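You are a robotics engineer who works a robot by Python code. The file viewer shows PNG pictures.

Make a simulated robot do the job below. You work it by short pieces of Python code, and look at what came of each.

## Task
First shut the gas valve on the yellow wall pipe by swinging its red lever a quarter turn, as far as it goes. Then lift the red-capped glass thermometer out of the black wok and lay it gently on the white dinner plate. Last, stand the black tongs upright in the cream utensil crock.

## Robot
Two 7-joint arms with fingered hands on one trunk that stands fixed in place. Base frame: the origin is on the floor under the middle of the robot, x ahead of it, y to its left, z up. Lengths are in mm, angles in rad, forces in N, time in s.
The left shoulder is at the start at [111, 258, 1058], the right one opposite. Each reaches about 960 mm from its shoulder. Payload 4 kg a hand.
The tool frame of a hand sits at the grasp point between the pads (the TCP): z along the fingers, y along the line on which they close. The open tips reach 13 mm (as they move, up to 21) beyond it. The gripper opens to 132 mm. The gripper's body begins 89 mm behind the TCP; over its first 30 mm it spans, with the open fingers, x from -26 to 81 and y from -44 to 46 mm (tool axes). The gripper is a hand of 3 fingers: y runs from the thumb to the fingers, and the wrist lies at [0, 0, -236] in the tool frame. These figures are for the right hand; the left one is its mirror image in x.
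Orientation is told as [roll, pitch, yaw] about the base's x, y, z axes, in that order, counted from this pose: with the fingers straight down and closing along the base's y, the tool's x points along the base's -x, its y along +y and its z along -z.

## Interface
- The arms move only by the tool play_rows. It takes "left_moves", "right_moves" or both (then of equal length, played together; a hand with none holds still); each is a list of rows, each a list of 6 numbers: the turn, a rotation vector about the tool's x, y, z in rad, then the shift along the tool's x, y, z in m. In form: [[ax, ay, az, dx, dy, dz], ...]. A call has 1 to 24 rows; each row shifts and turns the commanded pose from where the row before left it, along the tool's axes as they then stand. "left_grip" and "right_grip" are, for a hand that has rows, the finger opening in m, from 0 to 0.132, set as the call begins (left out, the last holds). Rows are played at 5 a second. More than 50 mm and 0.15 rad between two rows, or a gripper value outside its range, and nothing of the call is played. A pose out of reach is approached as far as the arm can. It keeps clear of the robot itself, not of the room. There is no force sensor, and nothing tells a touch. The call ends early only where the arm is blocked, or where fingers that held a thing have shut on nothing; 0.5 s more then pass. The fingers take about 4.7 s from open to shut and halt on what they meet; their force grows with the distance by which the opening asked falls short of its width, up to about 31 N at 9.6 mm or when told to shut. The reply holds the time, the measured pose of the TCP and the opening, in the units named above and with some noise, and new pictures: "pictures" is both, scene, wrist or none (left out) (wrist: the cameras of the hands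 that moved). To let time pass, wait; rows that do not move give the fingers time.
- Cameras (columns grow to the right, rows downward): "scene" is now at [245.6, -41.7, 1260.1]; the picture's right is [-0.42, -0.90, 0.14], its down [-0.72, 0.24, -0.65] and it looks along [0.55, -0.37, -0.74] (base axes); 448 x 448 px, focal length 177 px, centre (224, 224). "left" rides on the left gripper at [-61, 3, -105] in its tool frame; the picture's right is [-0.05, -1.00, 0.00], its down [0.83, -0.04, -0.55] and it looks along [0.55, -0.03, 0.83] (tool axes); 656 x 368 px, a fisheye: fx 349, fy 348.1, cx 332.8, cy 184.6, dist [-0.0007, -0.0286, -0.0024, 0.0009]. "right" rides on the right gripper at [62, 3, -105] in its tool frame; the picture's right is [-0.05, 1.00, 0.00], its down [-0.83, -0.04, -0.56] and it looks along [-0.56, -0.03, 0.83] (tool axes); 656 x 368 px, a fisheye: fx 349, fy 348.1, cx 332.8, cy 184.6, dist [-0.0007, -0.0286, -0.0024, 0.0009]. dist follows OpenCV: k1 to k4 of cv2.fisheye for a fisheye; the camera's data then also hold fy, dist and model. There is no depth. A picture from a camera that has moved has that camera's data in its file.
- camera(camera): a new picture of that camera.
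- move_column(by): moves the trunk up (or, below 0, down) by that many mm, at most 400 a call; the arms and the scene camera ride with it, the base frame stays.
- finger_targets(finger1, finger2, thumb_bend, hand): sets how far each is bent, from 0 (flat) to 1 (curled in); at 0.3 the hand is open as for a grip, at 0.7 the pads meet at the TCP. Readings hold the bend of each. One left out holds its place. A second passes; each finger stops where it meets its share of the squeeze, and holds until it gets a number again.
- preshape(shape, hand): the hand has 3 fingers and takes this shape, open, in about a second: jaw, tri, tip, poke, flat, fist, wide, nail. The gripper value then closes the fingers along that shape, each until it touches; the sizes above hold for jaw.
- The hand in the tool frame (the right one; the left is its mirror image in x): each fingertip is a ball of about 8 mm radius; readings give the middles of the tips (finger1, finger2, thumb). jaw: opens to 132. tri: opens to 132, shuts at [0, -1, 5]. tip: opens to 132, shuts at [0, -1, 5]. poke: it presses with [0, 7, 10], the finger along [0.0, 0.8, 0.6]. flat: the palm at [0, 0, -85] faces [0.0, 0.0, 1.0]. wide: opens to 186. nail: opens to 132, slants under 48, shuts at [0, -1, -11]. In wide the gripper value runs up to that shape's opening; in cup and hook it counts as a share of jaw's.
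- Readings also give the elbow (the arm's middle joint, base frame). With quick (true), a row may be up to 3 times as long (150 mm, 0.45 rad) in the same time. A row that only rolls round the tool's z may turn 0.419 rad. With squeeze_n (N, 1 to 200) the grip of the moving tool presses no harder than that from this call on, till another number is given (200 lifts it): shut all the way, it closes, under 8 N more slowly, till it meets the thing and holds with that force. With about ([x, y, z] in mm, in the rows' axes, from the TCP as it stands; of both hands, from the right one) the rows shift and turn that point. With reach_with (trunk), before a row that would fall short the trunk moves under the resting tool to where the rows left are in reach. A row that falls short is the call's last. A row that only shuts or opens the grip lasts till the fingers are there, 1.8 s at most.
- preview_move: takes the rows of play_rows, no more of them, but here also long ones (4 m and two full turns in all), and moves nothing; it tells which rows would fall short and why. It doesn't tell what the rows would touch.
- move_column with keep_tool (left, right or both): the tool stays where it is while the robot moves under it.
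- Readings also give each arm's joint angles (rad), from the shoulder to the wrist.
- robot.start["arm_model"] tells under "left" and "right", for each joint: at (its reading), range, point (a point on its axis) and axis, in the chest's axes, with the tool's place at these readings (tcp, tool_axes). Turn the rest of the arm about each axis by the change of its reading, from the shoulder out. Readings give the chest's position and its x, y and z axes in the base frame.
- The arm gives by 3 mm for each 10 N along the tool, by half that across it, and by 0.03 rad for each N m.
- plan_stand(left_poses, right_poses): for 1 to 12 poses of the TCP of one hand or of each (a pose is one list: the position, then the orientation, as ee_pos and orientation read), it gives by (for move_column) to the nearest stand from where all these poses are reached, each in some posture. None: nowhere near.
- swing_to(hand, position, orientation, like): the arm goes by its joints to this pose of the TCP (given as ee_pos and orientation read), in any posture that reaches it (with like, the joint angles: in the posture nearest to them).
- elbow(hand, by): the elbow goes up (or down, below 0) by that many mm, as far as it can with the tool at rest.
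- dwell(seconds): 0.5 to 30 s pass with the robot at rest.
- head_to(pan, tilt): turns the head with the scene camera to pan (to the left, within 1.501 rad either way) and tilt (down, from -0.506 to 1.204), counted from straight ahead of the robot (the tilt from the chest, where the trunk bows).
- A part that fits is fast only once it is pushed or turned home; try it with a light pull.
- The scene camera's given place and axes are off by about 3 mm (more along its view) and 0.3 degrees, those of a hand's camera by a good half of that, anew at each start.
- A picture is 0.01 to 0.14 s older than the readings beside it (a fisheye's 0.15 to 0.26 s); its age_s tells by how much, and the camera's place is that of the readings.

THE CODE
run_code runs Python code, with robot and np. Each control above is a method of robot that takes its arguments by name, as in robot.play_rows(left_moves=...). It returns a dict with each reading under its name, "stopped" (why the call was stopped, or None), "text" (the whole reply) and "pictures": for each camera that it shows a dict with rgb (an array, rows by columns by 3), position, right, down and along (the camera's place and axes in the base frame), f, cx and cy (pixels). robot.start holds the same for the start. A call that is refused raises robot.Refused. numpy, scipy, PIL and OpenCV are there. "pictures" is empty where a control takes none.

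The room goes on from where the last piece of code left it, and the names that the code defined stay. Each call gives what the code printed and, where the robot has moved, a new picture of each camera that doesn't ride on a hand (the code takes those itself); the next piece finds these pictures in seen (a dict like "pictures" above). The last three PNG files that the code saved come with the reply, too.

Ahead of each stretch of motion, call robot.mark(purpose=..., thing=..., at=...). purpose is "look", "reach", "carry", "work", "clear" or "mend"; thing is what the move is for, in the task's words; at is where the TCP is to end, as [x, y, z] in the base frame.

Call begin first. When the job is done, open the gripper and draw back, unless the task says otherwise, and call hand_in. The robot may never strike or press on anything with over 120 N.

Request:
begin()

```text
The code runs in /workdir/runs/start0.
clock: 0.0
left_ee_pos: [490.2, -4.8, 1246.3]
left_orientation: [0.001, 0.001, 0.0]
left_grip_width: 131.9
left_shape: jaw
left_bend: [0.3, 0.3, 0.3]
left_fingertips: [[-12.7, 74.5, 5.3], [12.6, 73.4, 4.5], [0.3, -74.7, 4.1]]
left_joint angles: [2.716, 0.201, -1.656, 1.07, -0.859, 2.009, -0.572]
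left_elbow: [343.3, 298.8, 1306.2]
right_ee_pos: [356.1, -473.4, 1166.4]
right_orientation: [0.001, 0.003, 0.0]
right_grip_width: 131.9
right_shape: jaw
right_bend: [0.3, 0.3, 0.3]
right_fingertips: [[11.9, 74.0, 5.7], [-11.9, 73.9, 4.8], [-0.3, -75.1, 3.7]]
right_joint angles: [0.885, 2.52, -0.326, 1.77, -0.71, 1.784, 1.426]
right_elbow: [-8.7, -463.8, 1299.4]
trunk travel left (down, up): [-111.0, 351.0]
chest position: [78.1, -1.9, 1070.1]
chest axes: [[0.9502, 0.0003, -0.3115], [0.0002, 1.0, 0.0016], [0.3115, -0.0016, 0.9502]]
head pan, tilt: [-0.461, 0.564]
at 0 s; pictures: scene
```

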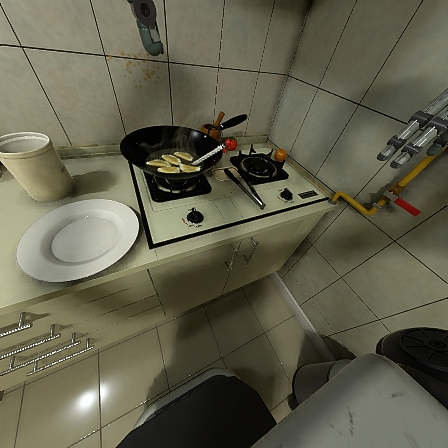

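```python
from PIL import Image
import cv2, json
print(robot.start.keys())
print(robot.start['arm_model'])
def save(p,name,s=1):
    im=Image.fromarray(p['rgb'])
    if s!=1: im=im.resize((int(im.width*s),int(im.height*s)),Image.LANCZOS)
    im.save(name)
P={}
for c in ['scene','left','right']:
    r=robot.camera(camera=c)
    p=r['pictures'][c]; P[c+'0']=p
    print({k:v for k,v in p.items() if k!='rgb'})
    save(p,c+'.png',2.5 if c=='scene' else 2)
print(r['text'])
```

```text
dict_keys(['stopped', 'text', 'clock', 'left_ee_pos', 'left_orientation', 'left_grip_width', 'left_shape', 'left_bend', 'left_fingertips', 'left_joint angles', 'left_elbow', 'right_ee_pos', 'right_orientation', 'right_grip_width', 'right_shape', 'right_bend', 'right_fingertips', 'right_joint angles', 'right_elbow', 'trunk travel left (down, up)', 'chest position', 'chest axes', 'head pan, tilt', 'pictures', 'arm_model'])
{'left': {'at': [2.71608, 0.20141, -1.65649, 1.07006, -0.85853, 2.0094, -0.57282], 'range': [[-1.15192, 2.96706], [-0.40143, 2.56563], [-2.56563, 2.56563], [0.03491, 2.51327], [-2.86234, 2.86234], [-2.00713, 2.00713], [-3.00197, 3.00197]], 'point': [[35.6, 186.3, -0.3], [35.7, 259.9, -0.5], [76.5, 280.4, 90.6], [176.9, 297.4, 307.8], [225.2, 227.3, 396.8], [257.3, -0.4, 521.3], [274.6, -0.5, 469.1]], 'axis': [[-0.0005, -1.0, 0.0015], [-0.9125, 0.0011, 0.4092], [-0.401, -0.2013, -0.8937], [0.9021, 0.0829, -0.4234], [-0.3322, 0.7596, -0.5592], [0.7979, 0.5424, 0.2628], [-0.3143, 0.0023, 0.9493]], 'slides': [False, False, False, False, False, False, False], 'tcp': [331.6, -1.0, 296.9], 'tool_axes': [[-0.9493, -0.0005, -0.3143], [0.0002, 1.0, -0.0024], [0.3143, -0.0023, -0.9493]]}, 'right': {'at': [0.88506, 2.51991, -0.32655, 1.76976, -0.71105, 1.7832, 1.42663], 'range': [[-1.15192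, 2.96706], [-0.40143, 2.56563], [-2.56563, 2.56563], [0.03491, 2.51327], [-2.86234, 2.86234], [-2.00713, 2.00713], [-3.00197, 3.00197]], 'point': [[35.5, -183.0, 0.2], [35.4, -256.5, 0.3], [-28.9, -315.7, 52.6], [-155.7, -462.2, 194.1], [-69.0, -498.4, 273.9], [155.6, -469.5, 404.5], [172.9, -469.6, 352.3]], 'axis': [[-0.0005, -1.0, 0.0015], [-0.6301, -0.0009, -0.7765], [-0.6315, -0.5814, 0.5131], [-0.2259, 0.7709, 0.5955], [0.8519, -0.1402, 0.5046], [0.1372, 0.9896, 0.0433], [0.3144, -0.0021, -0.9493]], 'slides': [False, False, False, False, False, False, False], 'tcp': [229.9, -470.0, 180.1], 'tool_axes': [[-0.9493, 0.0002, -0.3144], [0.0008, 1.0, -0.0019], [0.3144, -0.0021, -0.9493]]}}
{'position': array([ 245.6,  -41.7, 1260.1]), 'right': array([-0.4223, -0.8961,  0.137 ]), 'down': array([-0.7186,  0.2388, -0.6531]), 'along': array([ 0.5525, -0.3742, -0.7448]), 'f': 176.9, 'cx': 224.0, 'cy': 224.0, 'age_s': 0.033}
{'position': array([ 551.1,   -1.9, 1351.3]), 'right': array([ 0.052 , -0.9986, -0.0027]), 'down': array([-0.8299, -0.0447,  0.5562]), 'along': array([-0.5555, -0.0267, -0.831 ]), 'f': 349.0, 'cx': 332.8, 'cy': 184.6, 'fy': 348.1, 'dist': array([-0.0007, -0.0286, -0.0024,  0.0009]), 'model': 'fisheye', 'age_s': 0.201}
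{'position': array([ 296.6, -470.5, 1268.2]), 'right': array([0.0525, 0.9986, 0.0018]), 'down': array([ 0.831 , -0.0448,  0.5544]), 'along': array([ 0.5537, -0.0277, -0.8322]), 'f': 349.0, 'cx': 332.8, 'cy': 184.6, 'fy': 348.1, 'dist': array([-0.0007, -0.0286, -0.0024,  0.0009]), 'model': 'fisheye', 'age_s': 0.189}
taken
at 0 s; pictures: scene.png, left.png, right.png
```

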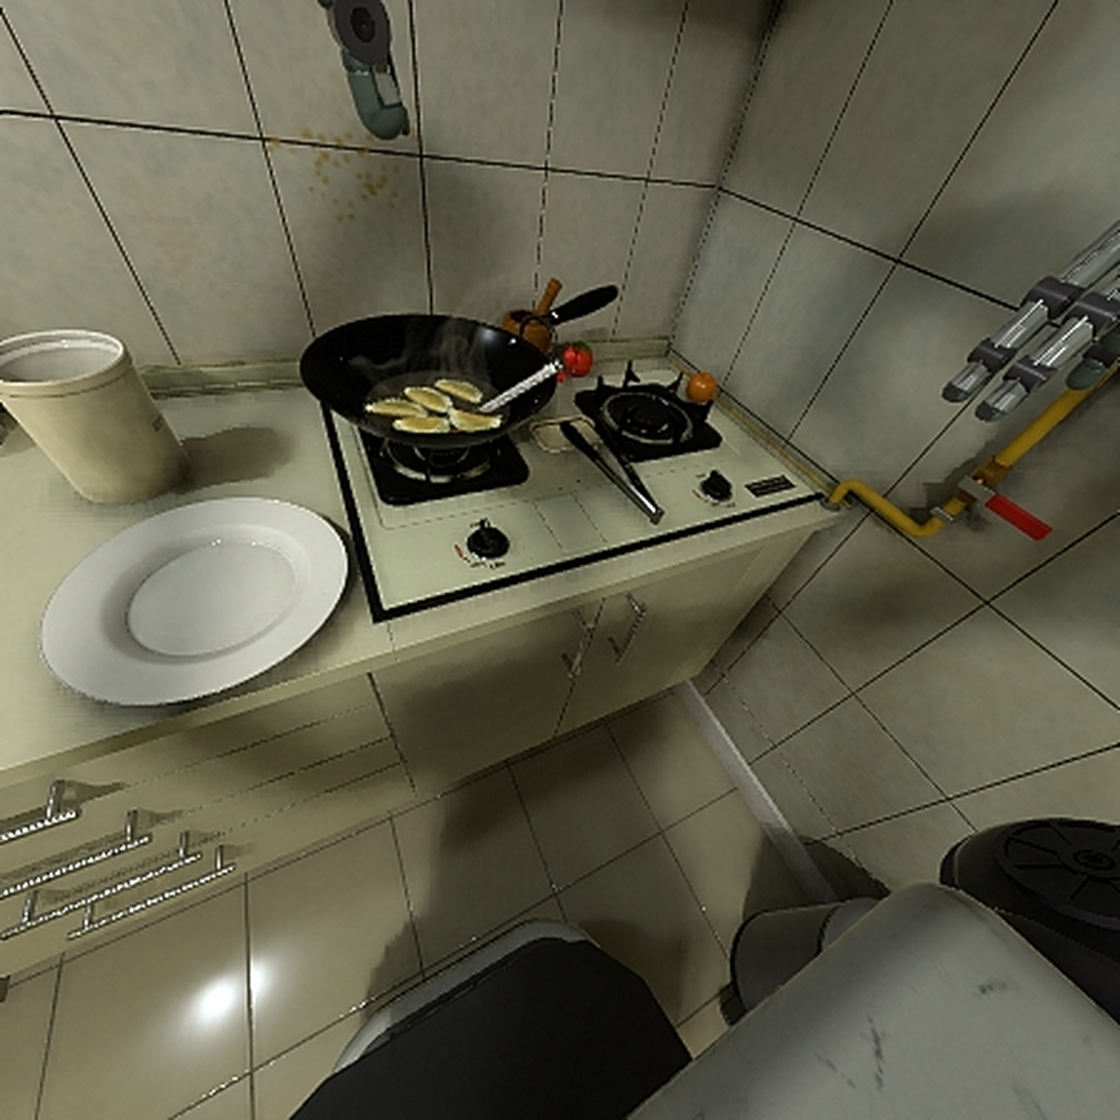

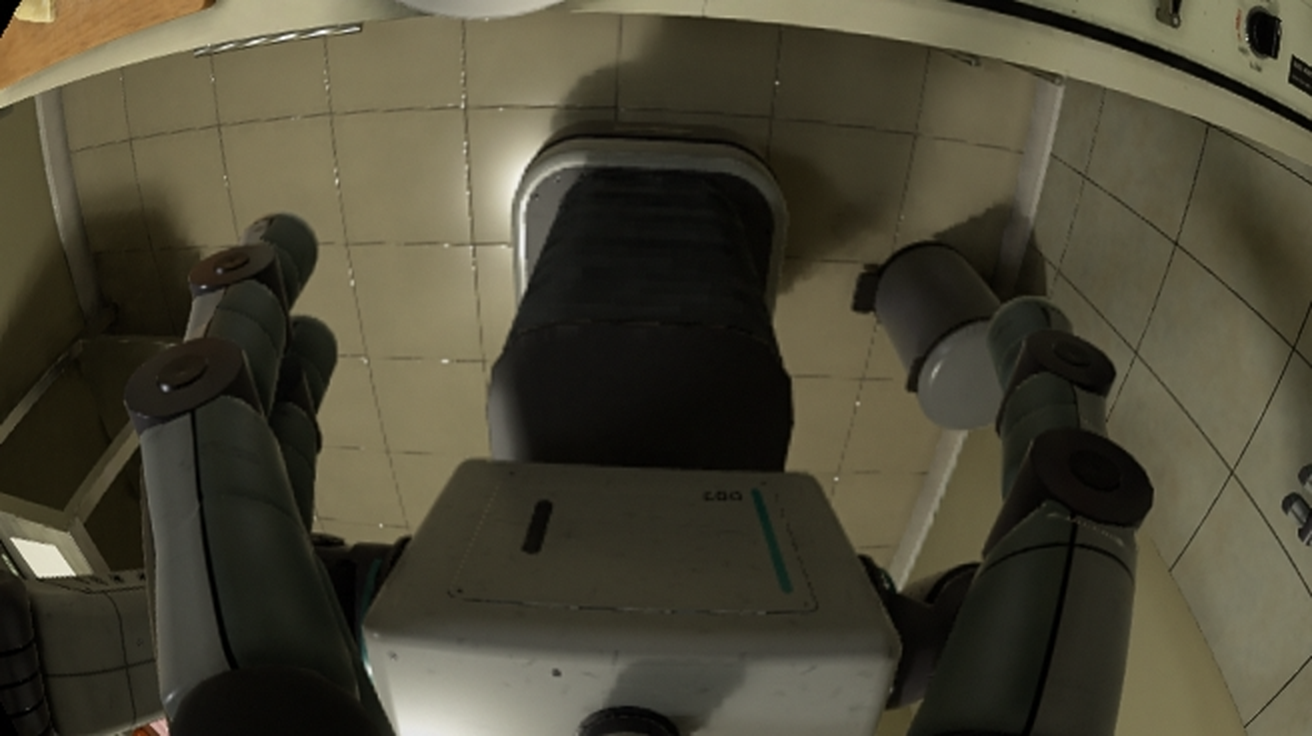

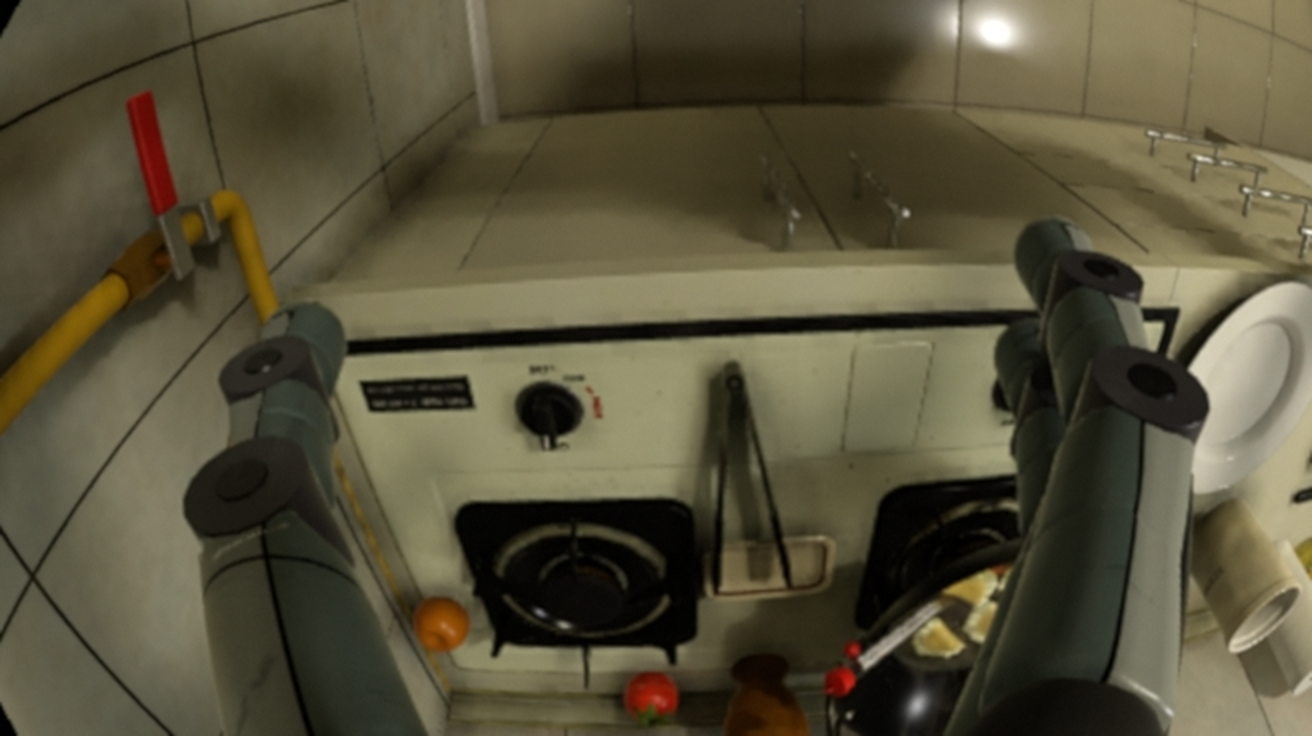

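```python
from scipy.spatial.transform import Rotation as Rot
def ray(p,u,v):
    if p.get('model')=='fisheye':
        K=np.array([[p['f'],0,p['cx']],[0,p['fy'],p['cy']],[0,0,1]])
        xd=(u-p['cx'])/p['f']; yd=(v-p['cy'])/p['fy']; td=np.hypot(xd,yd); k=p['dist']; t=td
        for _ in range(30):
            t-= (t*(1+k[0]*t**2+k[1]*t**4+k[2]*t**6+k[3]*t**8)-td)/(1+3*k[0]*t**2+5*k[1]*t**4+7*k[2]*t**6+9*k[3]*t**8)
        s=np.sin(t)/max(td,1e-9); d=np.array([xd*s,yd*s,np.cos(t)])
    else:
        d=np.array([(u-p['cx'])/p['f'],(v-p['cy'])/p['f'],1.]); d/=np.linalg.norm(d)
    w=d[0]*np.array(p['right'])+d[1]*np.array(p['down'])+d[2]*np.array(p['along'])
    return np.array(p['position'],float),w/np.linalg.norm(w)
def proj(p,X):
    d=np.array(X,float)-p['position']; x,y,z=d@p['right'],d@p['down'],d@p['along']
    if p.get('model')=='fisheye':
        r=np.hypot(x,y); t=np.arctan2(r,z); k=p['dist']; td=t*(1+k[0]*t**2+k[1]*t**4+k[2]*t**6+k[3]*t**8)
        return np.array([p['cx']+p['f']*td*x/r,p['cy']+p['fy']*td*y/r])
    return np.array([p['cx']+p['f']*x/z,p['cy']+p['f']*y/z])
def tri(*obs):
    A=np.zeros((3,3));b=np.zeros(3);R=[]
    for p,u,v in obs:
        o,d=ray(p,u,v); M=np.eye(3)-np.outer(d,d); A+=M;b+=M@o;R.append((o,d))
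    X=np.linalg.solve(A,b)
    return X.round(1),[round(float(np.linalg.norm(np.cross(X-o,d))),1) for o,d in R]
def hit(p,u,v,val,ax=2):
    o,d=ray(p,u,v); return (o+d*(val-o[ax])/d[ax]).round(1)
from PIL import ImageDraw
def crop(p,x0,y0,x1,y1,name,s=8,gam=1.0,pts=None,step=10):
    a=p['rgb'] if isinstance(p,dict) else p
    a=(255*(a/255.)**gam).astype(np.uint8)
    im=Image.fromarray(a).crop((x0,y0,x1,y1)).resize(((x1-x0)*s,(y1-y0)*s),Image.BICUBIC)
    d=ImageDraw.Draw(im)
    for x in range((x0//step+1)*step,x1,step):
        X=(x-x0+.5)*s; d.line([X,0,X,8],fill=(0,255,255)); d.text((X+2,8),str(x),fill=(0,255,255))
    for y in range((y0//step+1)*step,y1,step):
        Y=(y-y0+.5)*s; d.line([0,Y,8,Y],fill=(0,255,255)); d.text((10,Y-5),str(y),fill=(0,255,255))
    for x in range((x0//step+1)*step,x1,step):
        for y in range((y0//step+1)*step,y1,step):
            X=(x-x0+.5)*s;Y=(y-y0+.5)*s; d.ellipse([X-1,Y-1,X+1,Y+1],fill=(0,255,255))
    if pts is not None:
        for Q in pts:
            u,v=proj(p,Q); X=(u-x0+.5)*s;Y=(v-y0+.5)*s; d.ellipse([X-3,Y-3,X+3,Y+3],outline=(255,0,255))
    im.save(name)
def avg(c,n=6):
    ps=[robot.camera(camera=c)['pictures'][c] for _ in range(n)]
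    q=dict(ps[-1]); q['rgb']=np.mean([p['rgb'].astype(float) for p in ps],0).round().astype(np.uint8)
    for k in ['position','right','down','along']: q[k]=np.mean([p[k] for p in ps],0)
    return q
S0=avg('scene');R0=avg('right')
crop(S0,320,130,448,240,'a.png',9,0.8)
crop(R0,0,20,170,230,'b.png',6,0.8)
crop(S0,110,100,300,220,'c.png',7,0.8)
```

```text
at 0 s; pictures: a.png, b.png, c.png
```

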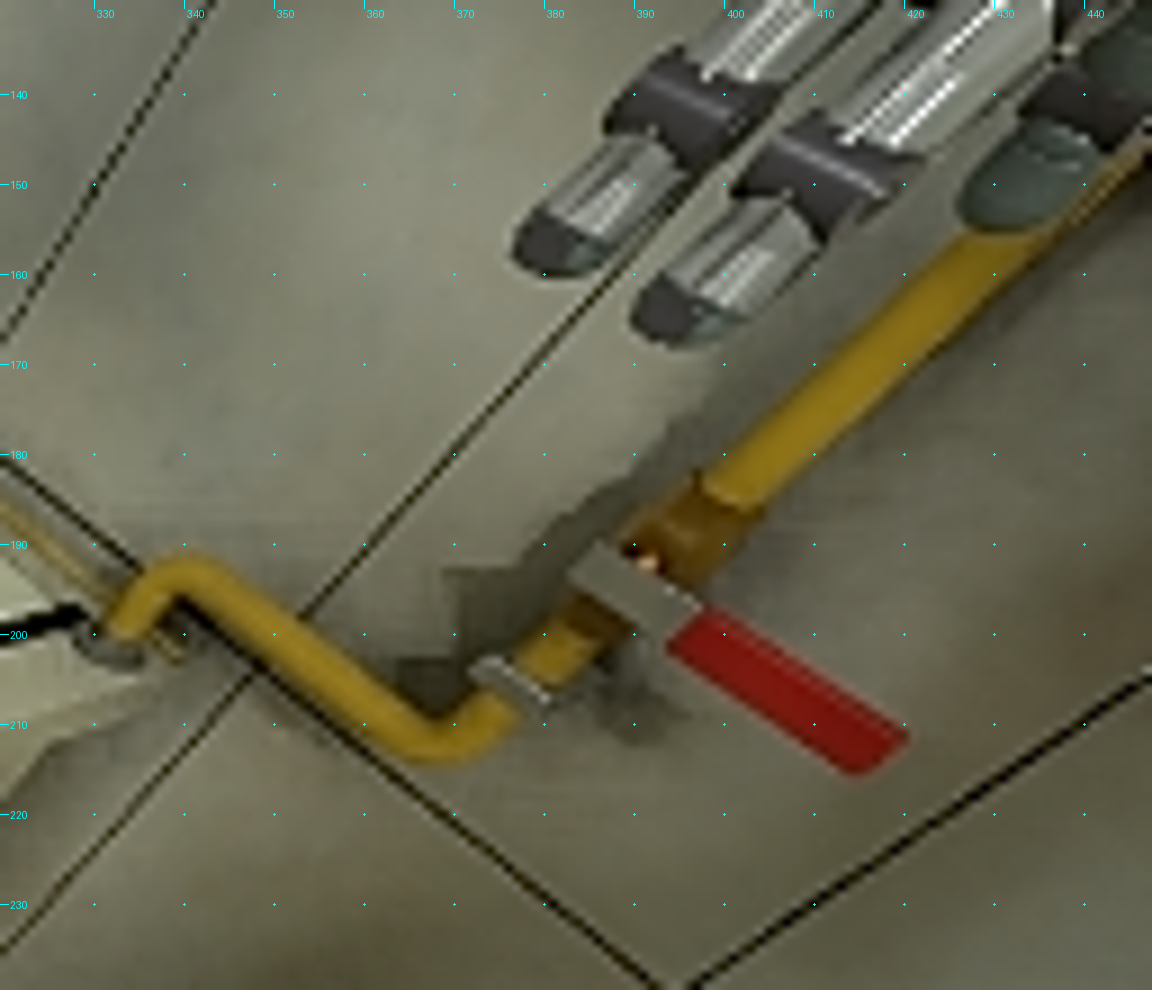

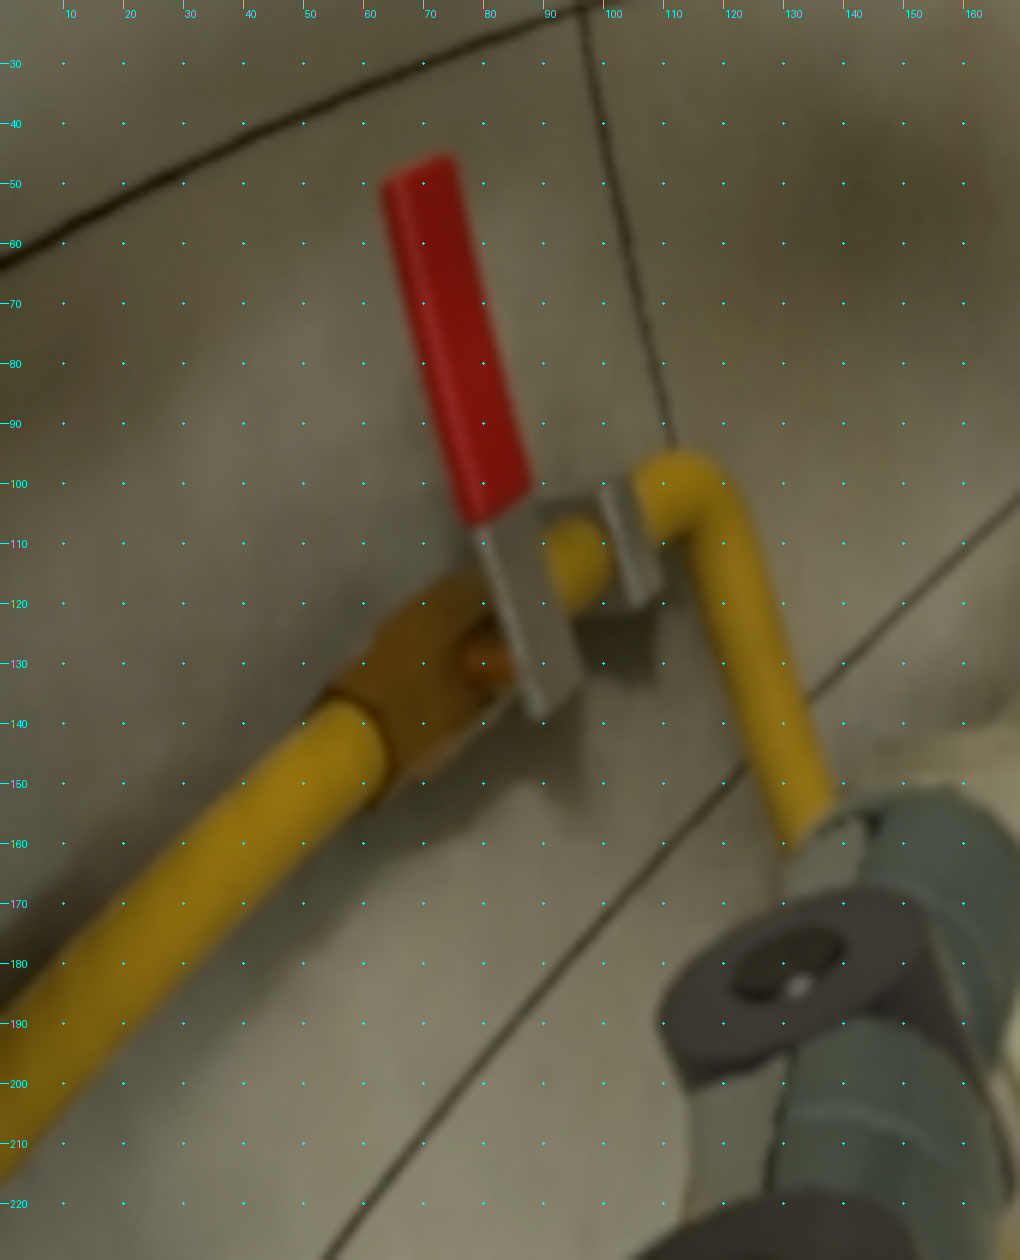

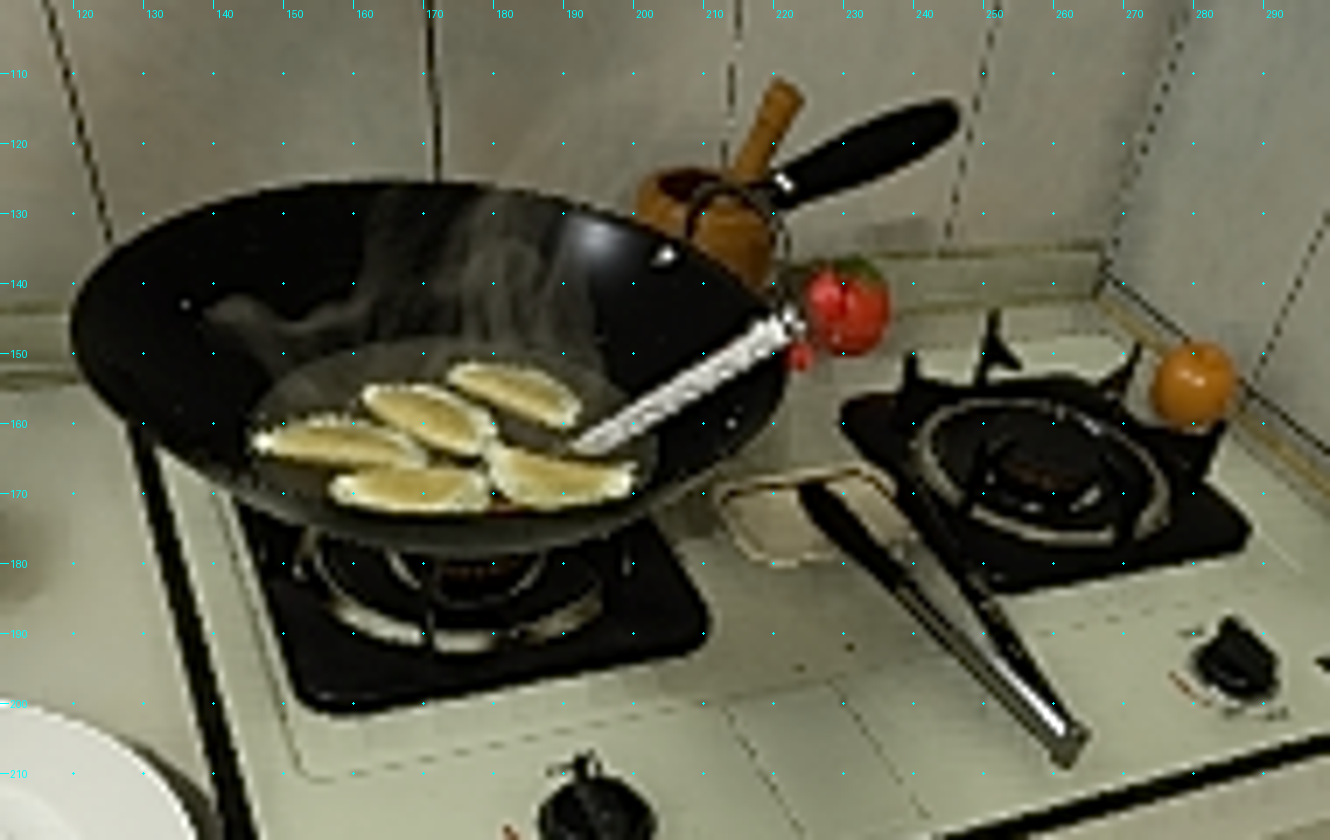

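```python
for n,a,b in [('tipU',(420,211.5),(64.5,49.5)),('tipL',(414.5,215.5),(75,45)),('redU',(398.3,197),(78,107)),('redL',(393.7,201.5),(88,100.5)),('metU',(387.5,189.7),(89,139.5)),('metL',(382.7,193.8),(97,133)),
 ('pipe bend',(368.5,212),(115,100)),('valve top',(400.8,184.5),(57.5,143)),('stem',(391,191.5),(80,129.5)),('tile',(394.5,240.5),(96.5,20.5)),
 ('orange',(280.3,154.7),(220.5,311.5)),('tomato',(231,144),(325.5,347.5)),('cap',(227.5,142),(420,341)),('clipball',(223.8,150.3),(426.5,325)),('tongs hinge',(262.5,207),(366.5,183.5)),('knob',(286,194),(274,204))]:
    print(n,*tri((S0,*a),(R0,*b)))
crop(R0,330,170,520,368,'a.png',6,0.7)
crop(R0,560,120,656,368,'b.png',5,0.7)
crop(S0,0,120,150,290,'c.png',7,0.9)
```

```text
tipU [ 311.  -738.2  985.3] [2.7, 2.7]
tipL [ 311.  -735.1  969.9] [2.5, 2.5]
redU [ 376.2 -741.2  984. ] [2.5, 2.5]
redL [ 375.2 -738.   967.9] [1.9, 1.9]
metU [ 413.2 -739.3  985.3] [0.9, 0.9]
metL [ 414.3 -740.   967.4] [1.1, 1.1]
pipe bend [ 407.4 -766.8  879.5] [3.7, 3.7]
valve top [ 404.4 -772.9 1004.4] [2.0, 2.0]
stem [ 403.4 -752.2  981.1] [2.9, 2.9]
tile [ 291.6 -796.6  842.2] [2.7, 2.7]
orange [ 898.7 -745.3  843.2] [1.0, 1.0]
tomato [1051.3 -526.9  842.6] [1.7, 1.7]
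cap [ 794.4 -356.2  985.1] [0.1, 0.1]
clipball [ 787.1 -342.1  959.4] [0.2, 0.2]
tongs hinge [ 593.6 -433.5  827.5] [2.6, 2.6]
knob [ 631.1 -581.7  823.6] [5.0, 5.0]
at 0 s; pictures: a.png, b.png, c.png
```

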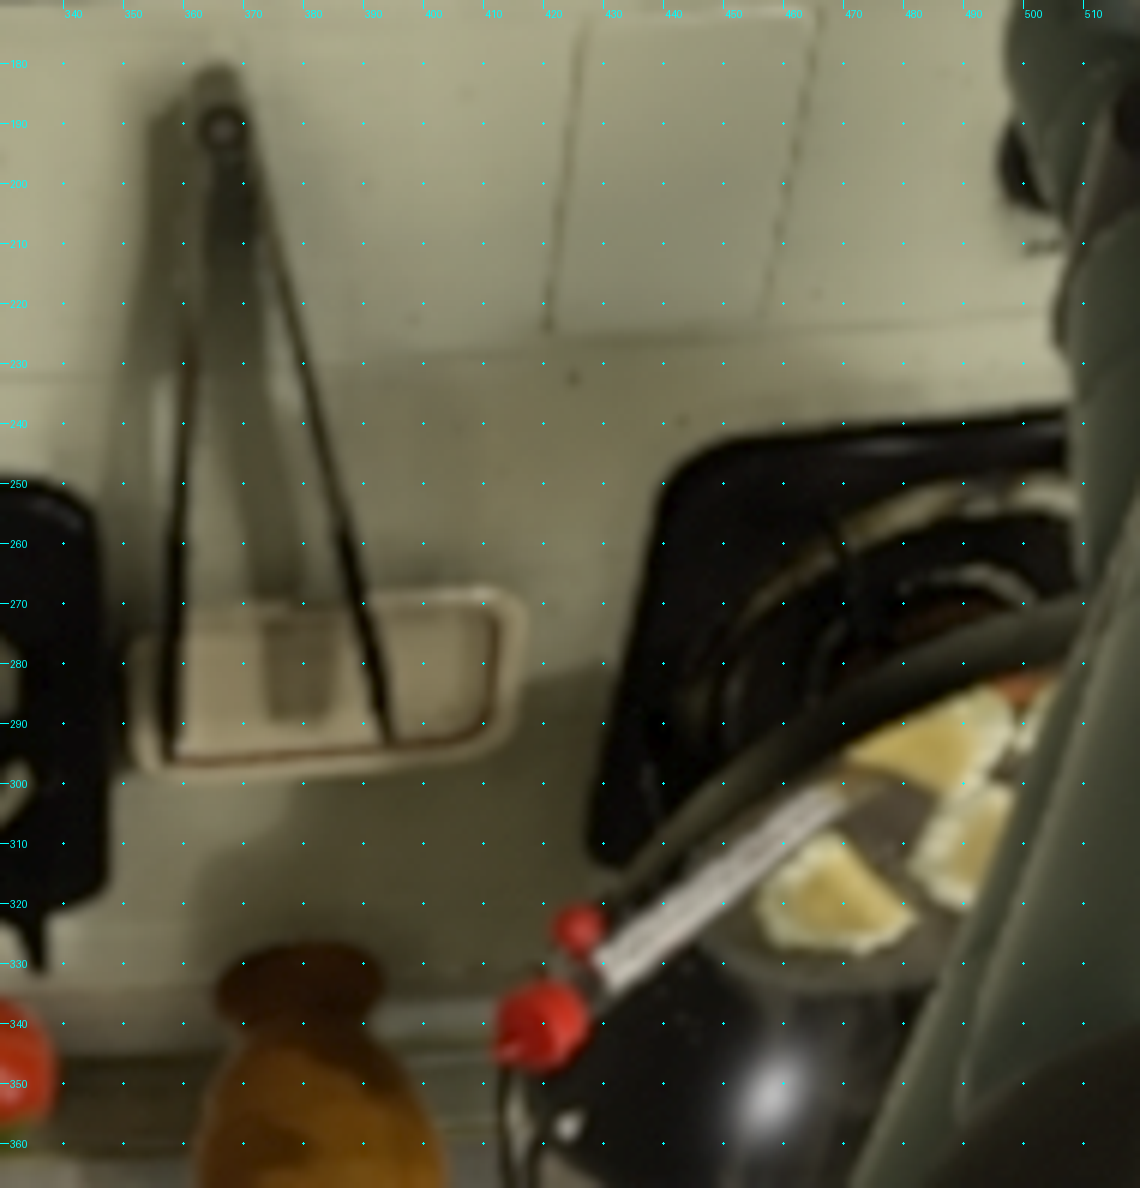

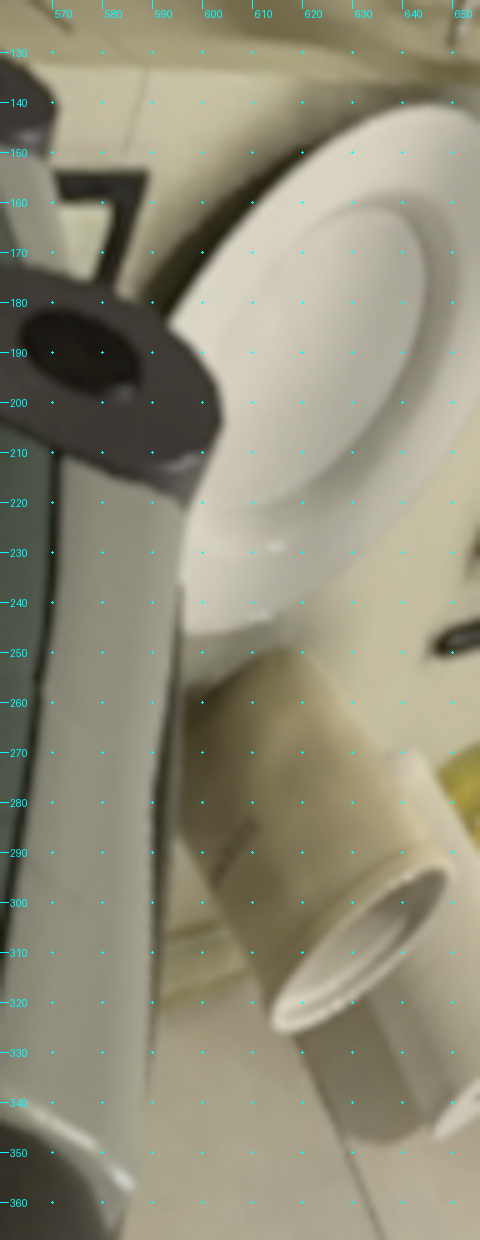

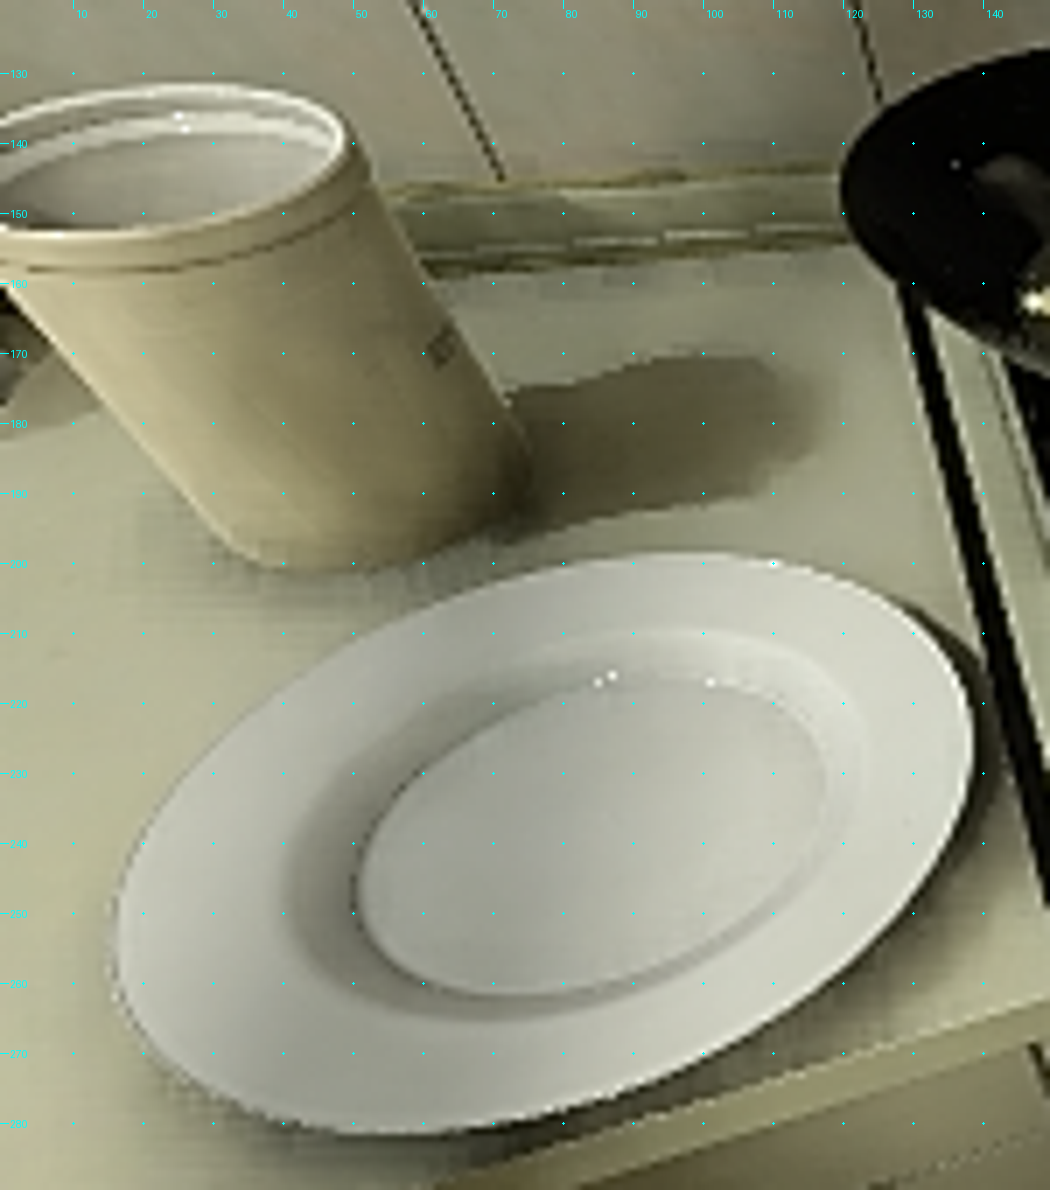

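```python
from scipy.optimize import least_squares
from scipy.spatial.transform import Slerp
B0=np.diag([-1.,1,-1])
def o2R(o): return Rot.from_euler('xyz',o).as_matrix()@B0
def R2o(R): return Rot.from_matrix(R@B0).as_euler('xyz')
def unit(v): v=np.array(v,float); return v/np.linalg.norm(v)
def Rzy(z,y):
    z=unit(z); y=np.array(y,float); y=unit(y-(y@z)*z); return np.column_stack([np.cross(y,z),y,z])
def rv(ax,deg): return Rot.from_rotvec(unit(ax)*np.radians(deg)).as_matrix()
AM=robot.start['arm_model']
last=robot.start
def fk(h,q,st=None):
    st=st or last
    m=AM[h]; R=np.eye(3); t=np.zeros(3); pts=[]
    for i in range(7):
        p=np.array(m['point'][i]); pts.append(R@p+t)
        Ri=Rot.from_rotvec(unit(m['axis'][i])*(q[i]-m['at'][i])).as_matrix()
        t=R@(p-Ri@p)+t; R=R@Ri
    C=np.array(st['chest axes']).T; c=np.array(st['chest position'])
    return C@(R@np.array(m['tcp'])+t)+c, C@R@np.array(m['tool_axes']).T, np.array([C@p+c for p in pts])
print(fk('right',last['right_joint angles']))
cmd={h:(np.array(last[h+'_ee_pos'],float),o2R(last[h+'_orientation'])) for h in ['left','right']}
def poses2rows(p0,R0_,poses):
    rows=[];p,R=p0,R0_
    for p1,R1 in poses:
        rows.append([float(v) for v in np.r_[Rot.from_matrix(R.T@R1).as_rotvec(),R.T@(p1-p)/1000]]); p,R=p1,R1
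    return rows
def line(p0,Ra,p1,Rb,step=40,ast=0.13,n=None,ease=False):
    p0=np.array(p0,float);p1=np.array(p1,float)
    w=Rot.from_matrix(Ra.T@Rb).as_rotvec()
    n=n or max(1,int(np.ceil(max(np.linalg.norm(p1-p0)/step,np.linalg.norm(w)/ast))))
    return [(p0+(p1-p0)*s,Ra@Rot.from_rotvec(w*s).as_matrix()) for s in np.arange(1,n+1)/n]
Rv=Rzy([0,-1,0],[0,0,-1])
piv=np.array([404,-737,976.])
g=piv+[-65,0,0]
path=line(*cmd['right'],g+[0,90,0],Rv)+line(g+[0,90,0],Rv,g,Rv,n=2)
for sgn in (1,-1):
    arc=[(piv+rv([0,1,0],sgn*a)@(g-piv),rv([0,1,0],sgn*a)@Rv) for a in np.linspace(15,90,6)]
    print(arc[-1][0])
    r=robot.preview_move(right_moves=poses2rows(*cmd['right'],path+arc)); print(r['text'])
```

```text
(array([ 352.40912371, -471.6817965 , 1168.99513878]), array([[-9.99961636e-01, -9.66661778e-04,  2.46686991e-03],
       [-9.14553648e-04,  1.00000293e+00,  3.20311435e-04],
       [-2.46705119e-03,  3.48980924e-04, -9.99965463e-01]]), array([[ 111.8578    , -184.88967   , 1058.93899   ],
       [ 111.7792306 , -258.38986   , 1058.9475638 ],
       [  66.96226942, -317.68537781, 1128.584929  ],
       [  -9.47235787, -464.41960342, 1302.32877313],
       [  97.77417085, -500.6539447 , 1351.10963712],
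       [ 351.84436352, -471.75387886, 1405.36564957],
       [ 351.99122221, -471.72077666, 1350.37601532]]))
[ 404. -737. 1041.]
every row is in reach
right fingertips at the last pose, as now bent (base frame): [[330.0, -741.0, 1053.0], [330.0, -741.0, 1029.0], [479.0, -740.0, 1042.0]]
[ 404. -737.  911.]
right hand would fall short: row 19, 20, 21 (row 19: joint 5, 7 at its end (1 is at the shoulder); short by 11.0 mm and 0.157 rad; another posture of the arm reaches the last pose; with reach_with the robot looks for a place from which the rows are in reach)
right fingertips at the last pose, as now bent (base frame): [[478.0, -741.0, 900.0], [478.0, -741.0, 924.0], [329.0, -740.0, 911.0]]
at 0 s; pictures: scene
```

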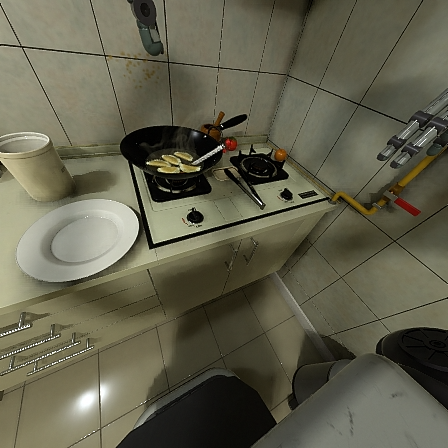

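```python
def ik(h,p,R,q0,st=None,wc=0.02):
    lo,hi=np.array(AM[h]['range']).T; q0=np.clip(np.array(q0,float),lo+1e-3,hi-1e-3)
    def f(q):
        pp,RR,_=fk(h,q,st)
        return np.r_[(pp-p),200*Rot.from_matrix(R.T@RR).as_rotvec(),1.0*(q-q0),wc*20*((2*q-lo-hi)/(hi-lo))**5]
    s=least_squares(f,q0,bounds=(lo,hi)); return s.x,np.linalg.norm(s.fun[:6])
def track(h,poses,q=None,st=None,show=True,every=1):
    q=np.array(q if q is not None else last[h+'_joint angles'])
    for i,(p,R) in enumerate(poses):
        q,e=ik(h,p,R,q,st)
        if show and (i%every==0 or i==len(poses)-1): print(i,p.round(),q.round(2),round(e,1),'elb',fk(h,q,st)[2][3].round())
    return q
for ydir in ([0,0,-1],[0,0,1]):
    Rv=Rzy([0,-1,0],ydir)
    for mid in ([None] if ydir[2]<0 else [90,-90]):
        pre=g+[0,90,0]
        if mid is None: path=line(*cmd['right'],pre,Rv)
        else:
            path=[(cmd['right'][0]+(pre-cmd['right'][0])*s, rv([1,0,0],-90*s)@B0@rv([0,0,1],2*mid*s)) for s in np.linspace(.1,1,10)]
        path+=line(pre,Rv,g,Rv,n=2)
        print('---',ydir,mid); q=track('right',path,every=4)
        for sgn in (1,-1):
            arc=[(piv+rv([0,1,0],sgn*a)@(g-piv),rv([0,1,0],sgn*a)@Rv) for a in np.linspace(16,96,6)]
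            track('right',arc,q,every=9)
            r=robot.preview_move(right_moves=poses2rows(*cmd['right'],path+arc)); print(r['text'][:200])
```

```text
--- [0, 0, -1] None
0 [ 355. -487. 1152.] [ 0.9   2.47 -0.29  1.82 -0.86  1.78  1.48] 0.0 elb [  -7. -477. 1292.]
4 [ 350. -540. 1093.] [ 0.97  2.4  -0.29  2.09 -1.37  1.73  1.65] 0.0 elb [ -13. -496. 1270.]
8 [ 344. -594. 1035.] [ 0.86  2.36 -0.39  2.36 -1.91  1.73  1.95] 0.0 elb [  15. -506. 1273.]
12 [ 339. -647.  976.] [ 0.32  2.3  -0.45  2.4  -2.45  1.94  2.43] 0.0 elb [ 139. -522. 1274.]
14 [ 339. -737.  976.] [ 0.36  2.35 -0.65  2.24 -2.54  1.67  2.41] 0.0 elb [ 126. -513. 1286.]
0 [ 342. -737.  994.] [ 0.35  2.43 -0.63  2.23 -2.49  1.62  2.14] 0.0 elb [ 129. -495. 1304.]
5 [ 411. -737. 1041.] [ 0.26  2.46 -0.44  2.07 -2.36  1.58  0.59] 0.0 elb [ 153. -482. 1313.]
every row is in reach
right fingertips at the last pose, as now bent (base frame): [[338.0, -741.0, 1061.0], [336.0, -741.0, 1037.0], [485.0, -740.0, 1034.0]]
0 [ 342. -737.  958.] [ 0.4   2.26 -0.67  2.23 -2.61  1.73  2.66] 0.0 elb [ 119. -534. 1260.]
5 [ 411. -737.  911.] [ 2.16  1.95 -1.74  2.15 -2.86  1.74  3.  ] 80.4 elb [  19. -585. 1027.]
right hand would fall short: row 19, 20, 21 (row 19: joint 5, 7 at its end (1 is at the shoulder); short by 16.0 mm and 0.244 rad; another posture of the arm reaches the last pose; with reach_with the
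--- [0, 0, 1] 90
0 [ 354. -491. 1147.] [ 0.9   2.51 -0.31  1.84 -0.86  1.74  1.77] 0.0 elb [ -12. -467. 1299.]
4 [ 348. -560. 1071.] [ 1.    2.57 -0.44  2.15 -1.39  1.5   3.  ] 42.2 elb [ -43. -455. 1291.]
8 [ 341. -630.  995.] [ 2.97  2.57 -1.75  2.51 -2.84  1.64  3.  ] 137.2 elb [  -9. -469.  819.]
11 [ 339. -737.  976.] [ 2.97  2.57 -1.68  2.3  -2.75  1.38  3.  ] 165.6 elb [ -11. -470.  821.]
0 [ 342. -737.  994.] [ 2.97  2.57 -1.72  2.38 -2.86  1.43  3.  ] 121.2 elb [  -9. -470.  820.]
5 [ 411. -737. 1041.] [ 1.36  1.91 -0.95  2.16 -2.86  1.87  3.  ] 18.5 elb [  45. -588. 1118.]
right hand would fall short: row 5, 6, 7, 8, 9, 10, 11, 12, 13, 14, 15, 16, 17, 18 (row 5: joint 2, 7 at its end (1 is at the shoulder); short by 17.0 mm and 0.244 rad; another posture of the arm reac
0 [ 342. -737.  958.] [ 2.97  2.57 -1.62  2.08 -2.41  1.17  3.  ] 206.9 elb [ -12. -470.  822.]
5 [ 411. -737.  911.] [ 2.87  2.48 -2.57  2.15 -0.61 -1.4   3.  ] 51.4 elb [  -9. -481.  830.]
right hand would fall short: row 5, 6, 7, 8, 9, 10, 11, 12, 13, 14, 15, 16, 17 (row 5: joint 2, 7 at its end (1 is at the shoulder); short by 17.0 mm and 0.244 rad; another posture of the arm reaches 
--- [0, 0, 1] -90
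0 [ 354. -491. 1147.] [ 0.92  2.43 -0.27  1.83 -0.92  1.79  1.19] 0.0 elb [  -6. -486. 1284.]
4 [ 348. -560. 1071.] [ 0.97  2.37 -0.32  2.2  -1.57  1.73  0.17] 0.0 elb [  -9. -503. 1264.]
8 [ 341. -630.  995.] [ 0.46  2.41 -0.42  2.42 -2.23  1.77 -0.49] 0.0 elb [ 103. -494. 1305.]
11 [ 339. -737.  976.] [ 0.27  2.41 -0.63  2.23 -2.49  1.63 -0.66] 0.0 elb [ 147. -498. 1299.]
0 [ 342. -737.  994.] [ 0.29  2.47 -0.62  2.23 -2.45  1.59 -0.95] 0.0 elb [ 144. -483. 1313.]
5 [ 411. -737. 1041.] [ 0.25  2.48 -0.44  2.07 -2.35  1.57 -2.54] 0.0 elb [ 157. -478. 1316.]
every row is in reach
right fingertips at the last pose, as now bent (base frame): [[483.0, -741.0, 1022.0], [485.0, -741.0, 1046.0], [336.0, -740.0, 1049.0]]
0 [ 342. -737.  958.] [ 0.3   2.32 -0.63  2.22 -2.56  1.69 -0.41] 0.0 elb [ 141. -520. 1276.]
5 [ 411. -737.  911.] [ 0.2   1.98 -0.41  2.04 -2.76  1.85  0.76] 0.0 elb [ 154. -576. 1177.]
every row is in reach
right fingertips at the last pose, as now bent (base frame): [[336.0, -741.0, 916.0], [339.0, -741.0, 892.0], [486.0, -740.0, 920.0]]
at 0 s; pictures: scene
```

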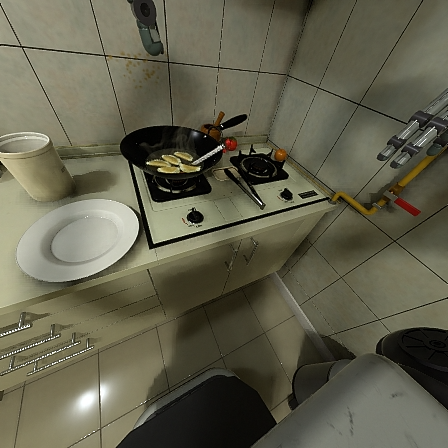

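```python
def show(r,h='right'):
    print('t',r['clock'],'stopped',r['stopped'],'pos',r[h+'_ee_pos'],'cmd',cmd[h][0].round(1),'w',r[h+'_grip_width'],
      'rot err deg(base)',np.degrees(Rot.from_matrix(o2R(r[h+'_orientation'])@cmd[h][1].T).as_rotvec()).round(2))
    print('  q',r[h+'_joint angles'],'elb',r[h+'_elbow'],'tips',r[h+'_fingertips'],'chest',r['chest position'])
def play(h,poses,grip=None,pictures=None,**kw):
    global last
    a={h+'_moves':poses2rows(*cmd[h],poses)}
    if grip is not None: a[h+'_grip']=grip/1000
    if pictures: a['pictures']=pictures
    r=robot.play_rows(**a,**kw); last=r; cmd[h]=(np.array(poses[-1][0],float),poses[-1][1]); show(r,h)
    print('  ',r['text'].split('\n')[0][:300])
    return r
def ease(n,k=0.5):
    s=np.arange(1,n+1)/n; return (1-k)*s+k*(3*s*s-2*s**3)
Rv=Rzy([0,-1,0],[0,0,1])
pre=np.array([345,-665,976.])
p0=cmd['right'][0]
path=[(p0+(pre-p0)*np.array([s,s**1.3,1-(1-s)**1.3]), rv([1,0,0],-90*s)@B0@rv([0,0,1],-180*s)) for s in np.arange(1,25)/24]
rows=np.array(poses2rows(*cmd['right'],path)); print(np.linalg.norm(rows[:,:3],axis=1).max())
print(robot.preview_move(right_moves=rows.tolist())['text'])
robot.mark(purpose='reach',thing='red lever of the gas valve',at=[345,-737,976])
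r=play('right',path,grip=60)
R1=avg('right'); save(R1,'a.png',2)
```

```text
0.14672313708743076
every row is in reach
right fingertips at the last pose, as now bent (base frame): [[357.0, -669.0, 1050.0], [333.0, -669.0, 1050.0], [345.0, -668.0, 901.0]]
t 6.0 stopped None pos [343.1, -661.8, 974.7] cmd [ 345. -665.  976.] w 59.2 rot err deg(base) [ 0.1  -0.23  0.26]
  q [0.216, 2.442, -0.45, 2.367, -2.358, 1.796, -0.6] elb [163.4, -487.0, 1306.4] tips [[11.9, 37.5, 5.4], [-11.9, 37.9, 5.2], [0.1, -38.5, 3.6]] chest [78.4, -1.8, 1070.4]
   clock: 6.0
at 6 s; pictures: scene, a.png
```

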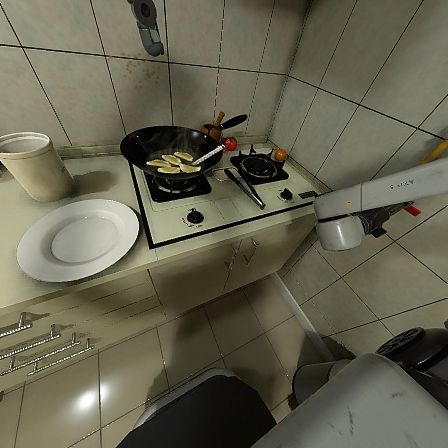

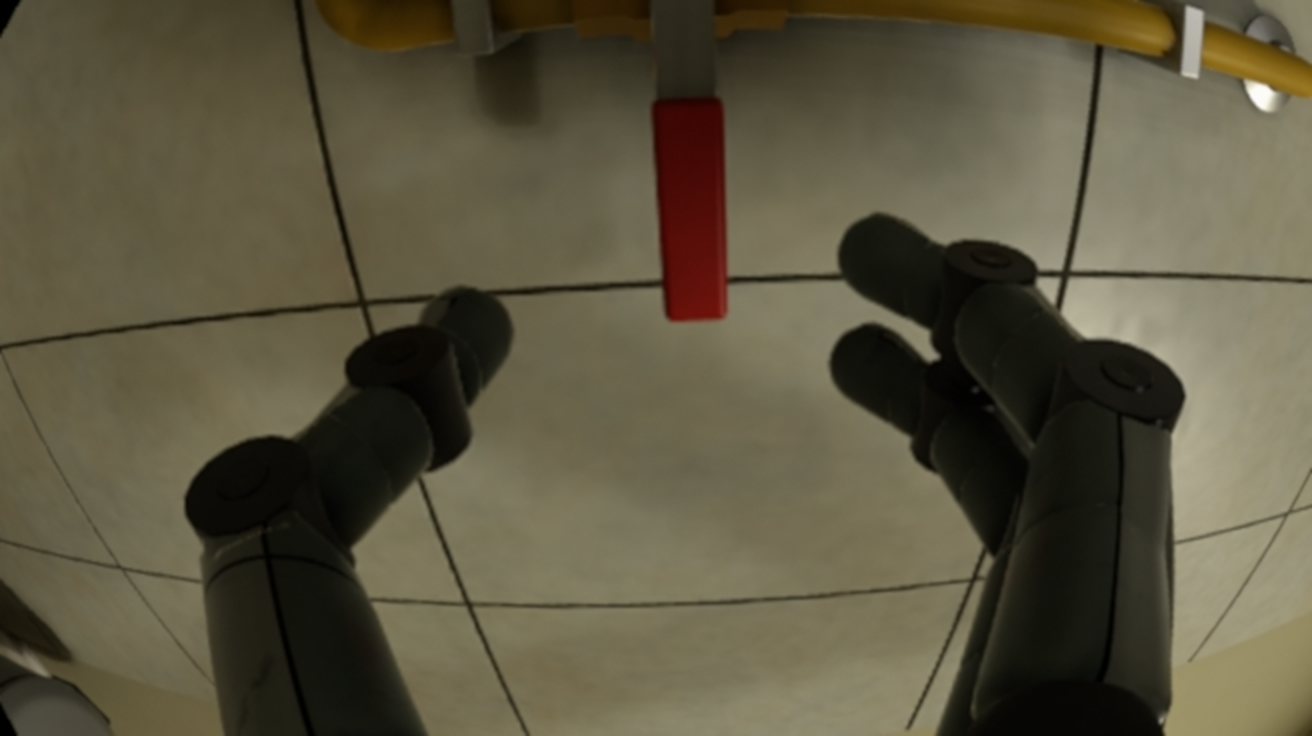

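```python
print(R1['position'])
for n,a,b,c in [('tipU',(420,211.5),(65.5,49),(363.5,159.3)),('tipL',(414.5,215.5),(75,45),(333,160.3)),('redU',(398.3,197),(79,107),(361,48.5)),('redL',(393.7,201.5),(88,100.5),(326,49.5)),('tile',(394.5,240.5),(96.5,20.5),(181,150.5))]:
    print(n,*tri((R0,*b),(R1,*c)),*tri((S0,*a),(R0,*b),(R1,*c)))
print('clamp', tri((R0,100.5,100.5),(R1,246,26)), tri((R0,105,99),(R1,230,28)))
for uv in [(289,17),(393,13),(341,17)]: print(hit(R1,*uv,-765,1))
crop(R1,140,0,420,180,'a.png',5,0.7,step=20)
```

```text
[ 406.2 -556.2  978.7]
tipU [ 307.6 -731.5  990.8] [0.4, 0.4] [ 309.8 -729.4  990.3] [3.5, 2.8, 1.3]
tipL [ 307.8 -732.   973.3] [0.7, 0.7] [ 309.9 -730.   973.2] [3.3, 2.6, 1.5]
redU [ 371.6 -733.   990.8] [0.4, 0.4] [ 373.3 -731.3  990.1] [3.7, 2.4, 1.9]
redL [ 371.7 -733.2  973.1] [0.3, 0.3] [ 373.1 -731.8  972.5] [3.2, 2.0, 1.5]
tile [ 289.2 -794.1  846.7] [0.3, 0.3] [ 291.1 -792.1  846.8] [3.6, 2.5, 1.4]
clamp (array([ 386.3, -751.5,  929.1]), [0.6, 0.6]) (array([ 387.2, -750.3,  920.4]), [1.3, 1.3])
[ 386.9 -765.   951.7]
[ 386.5 -765.  1012.3]
[ 384.7 -765.   981.9]
at 6 s; pictures: a.png
```

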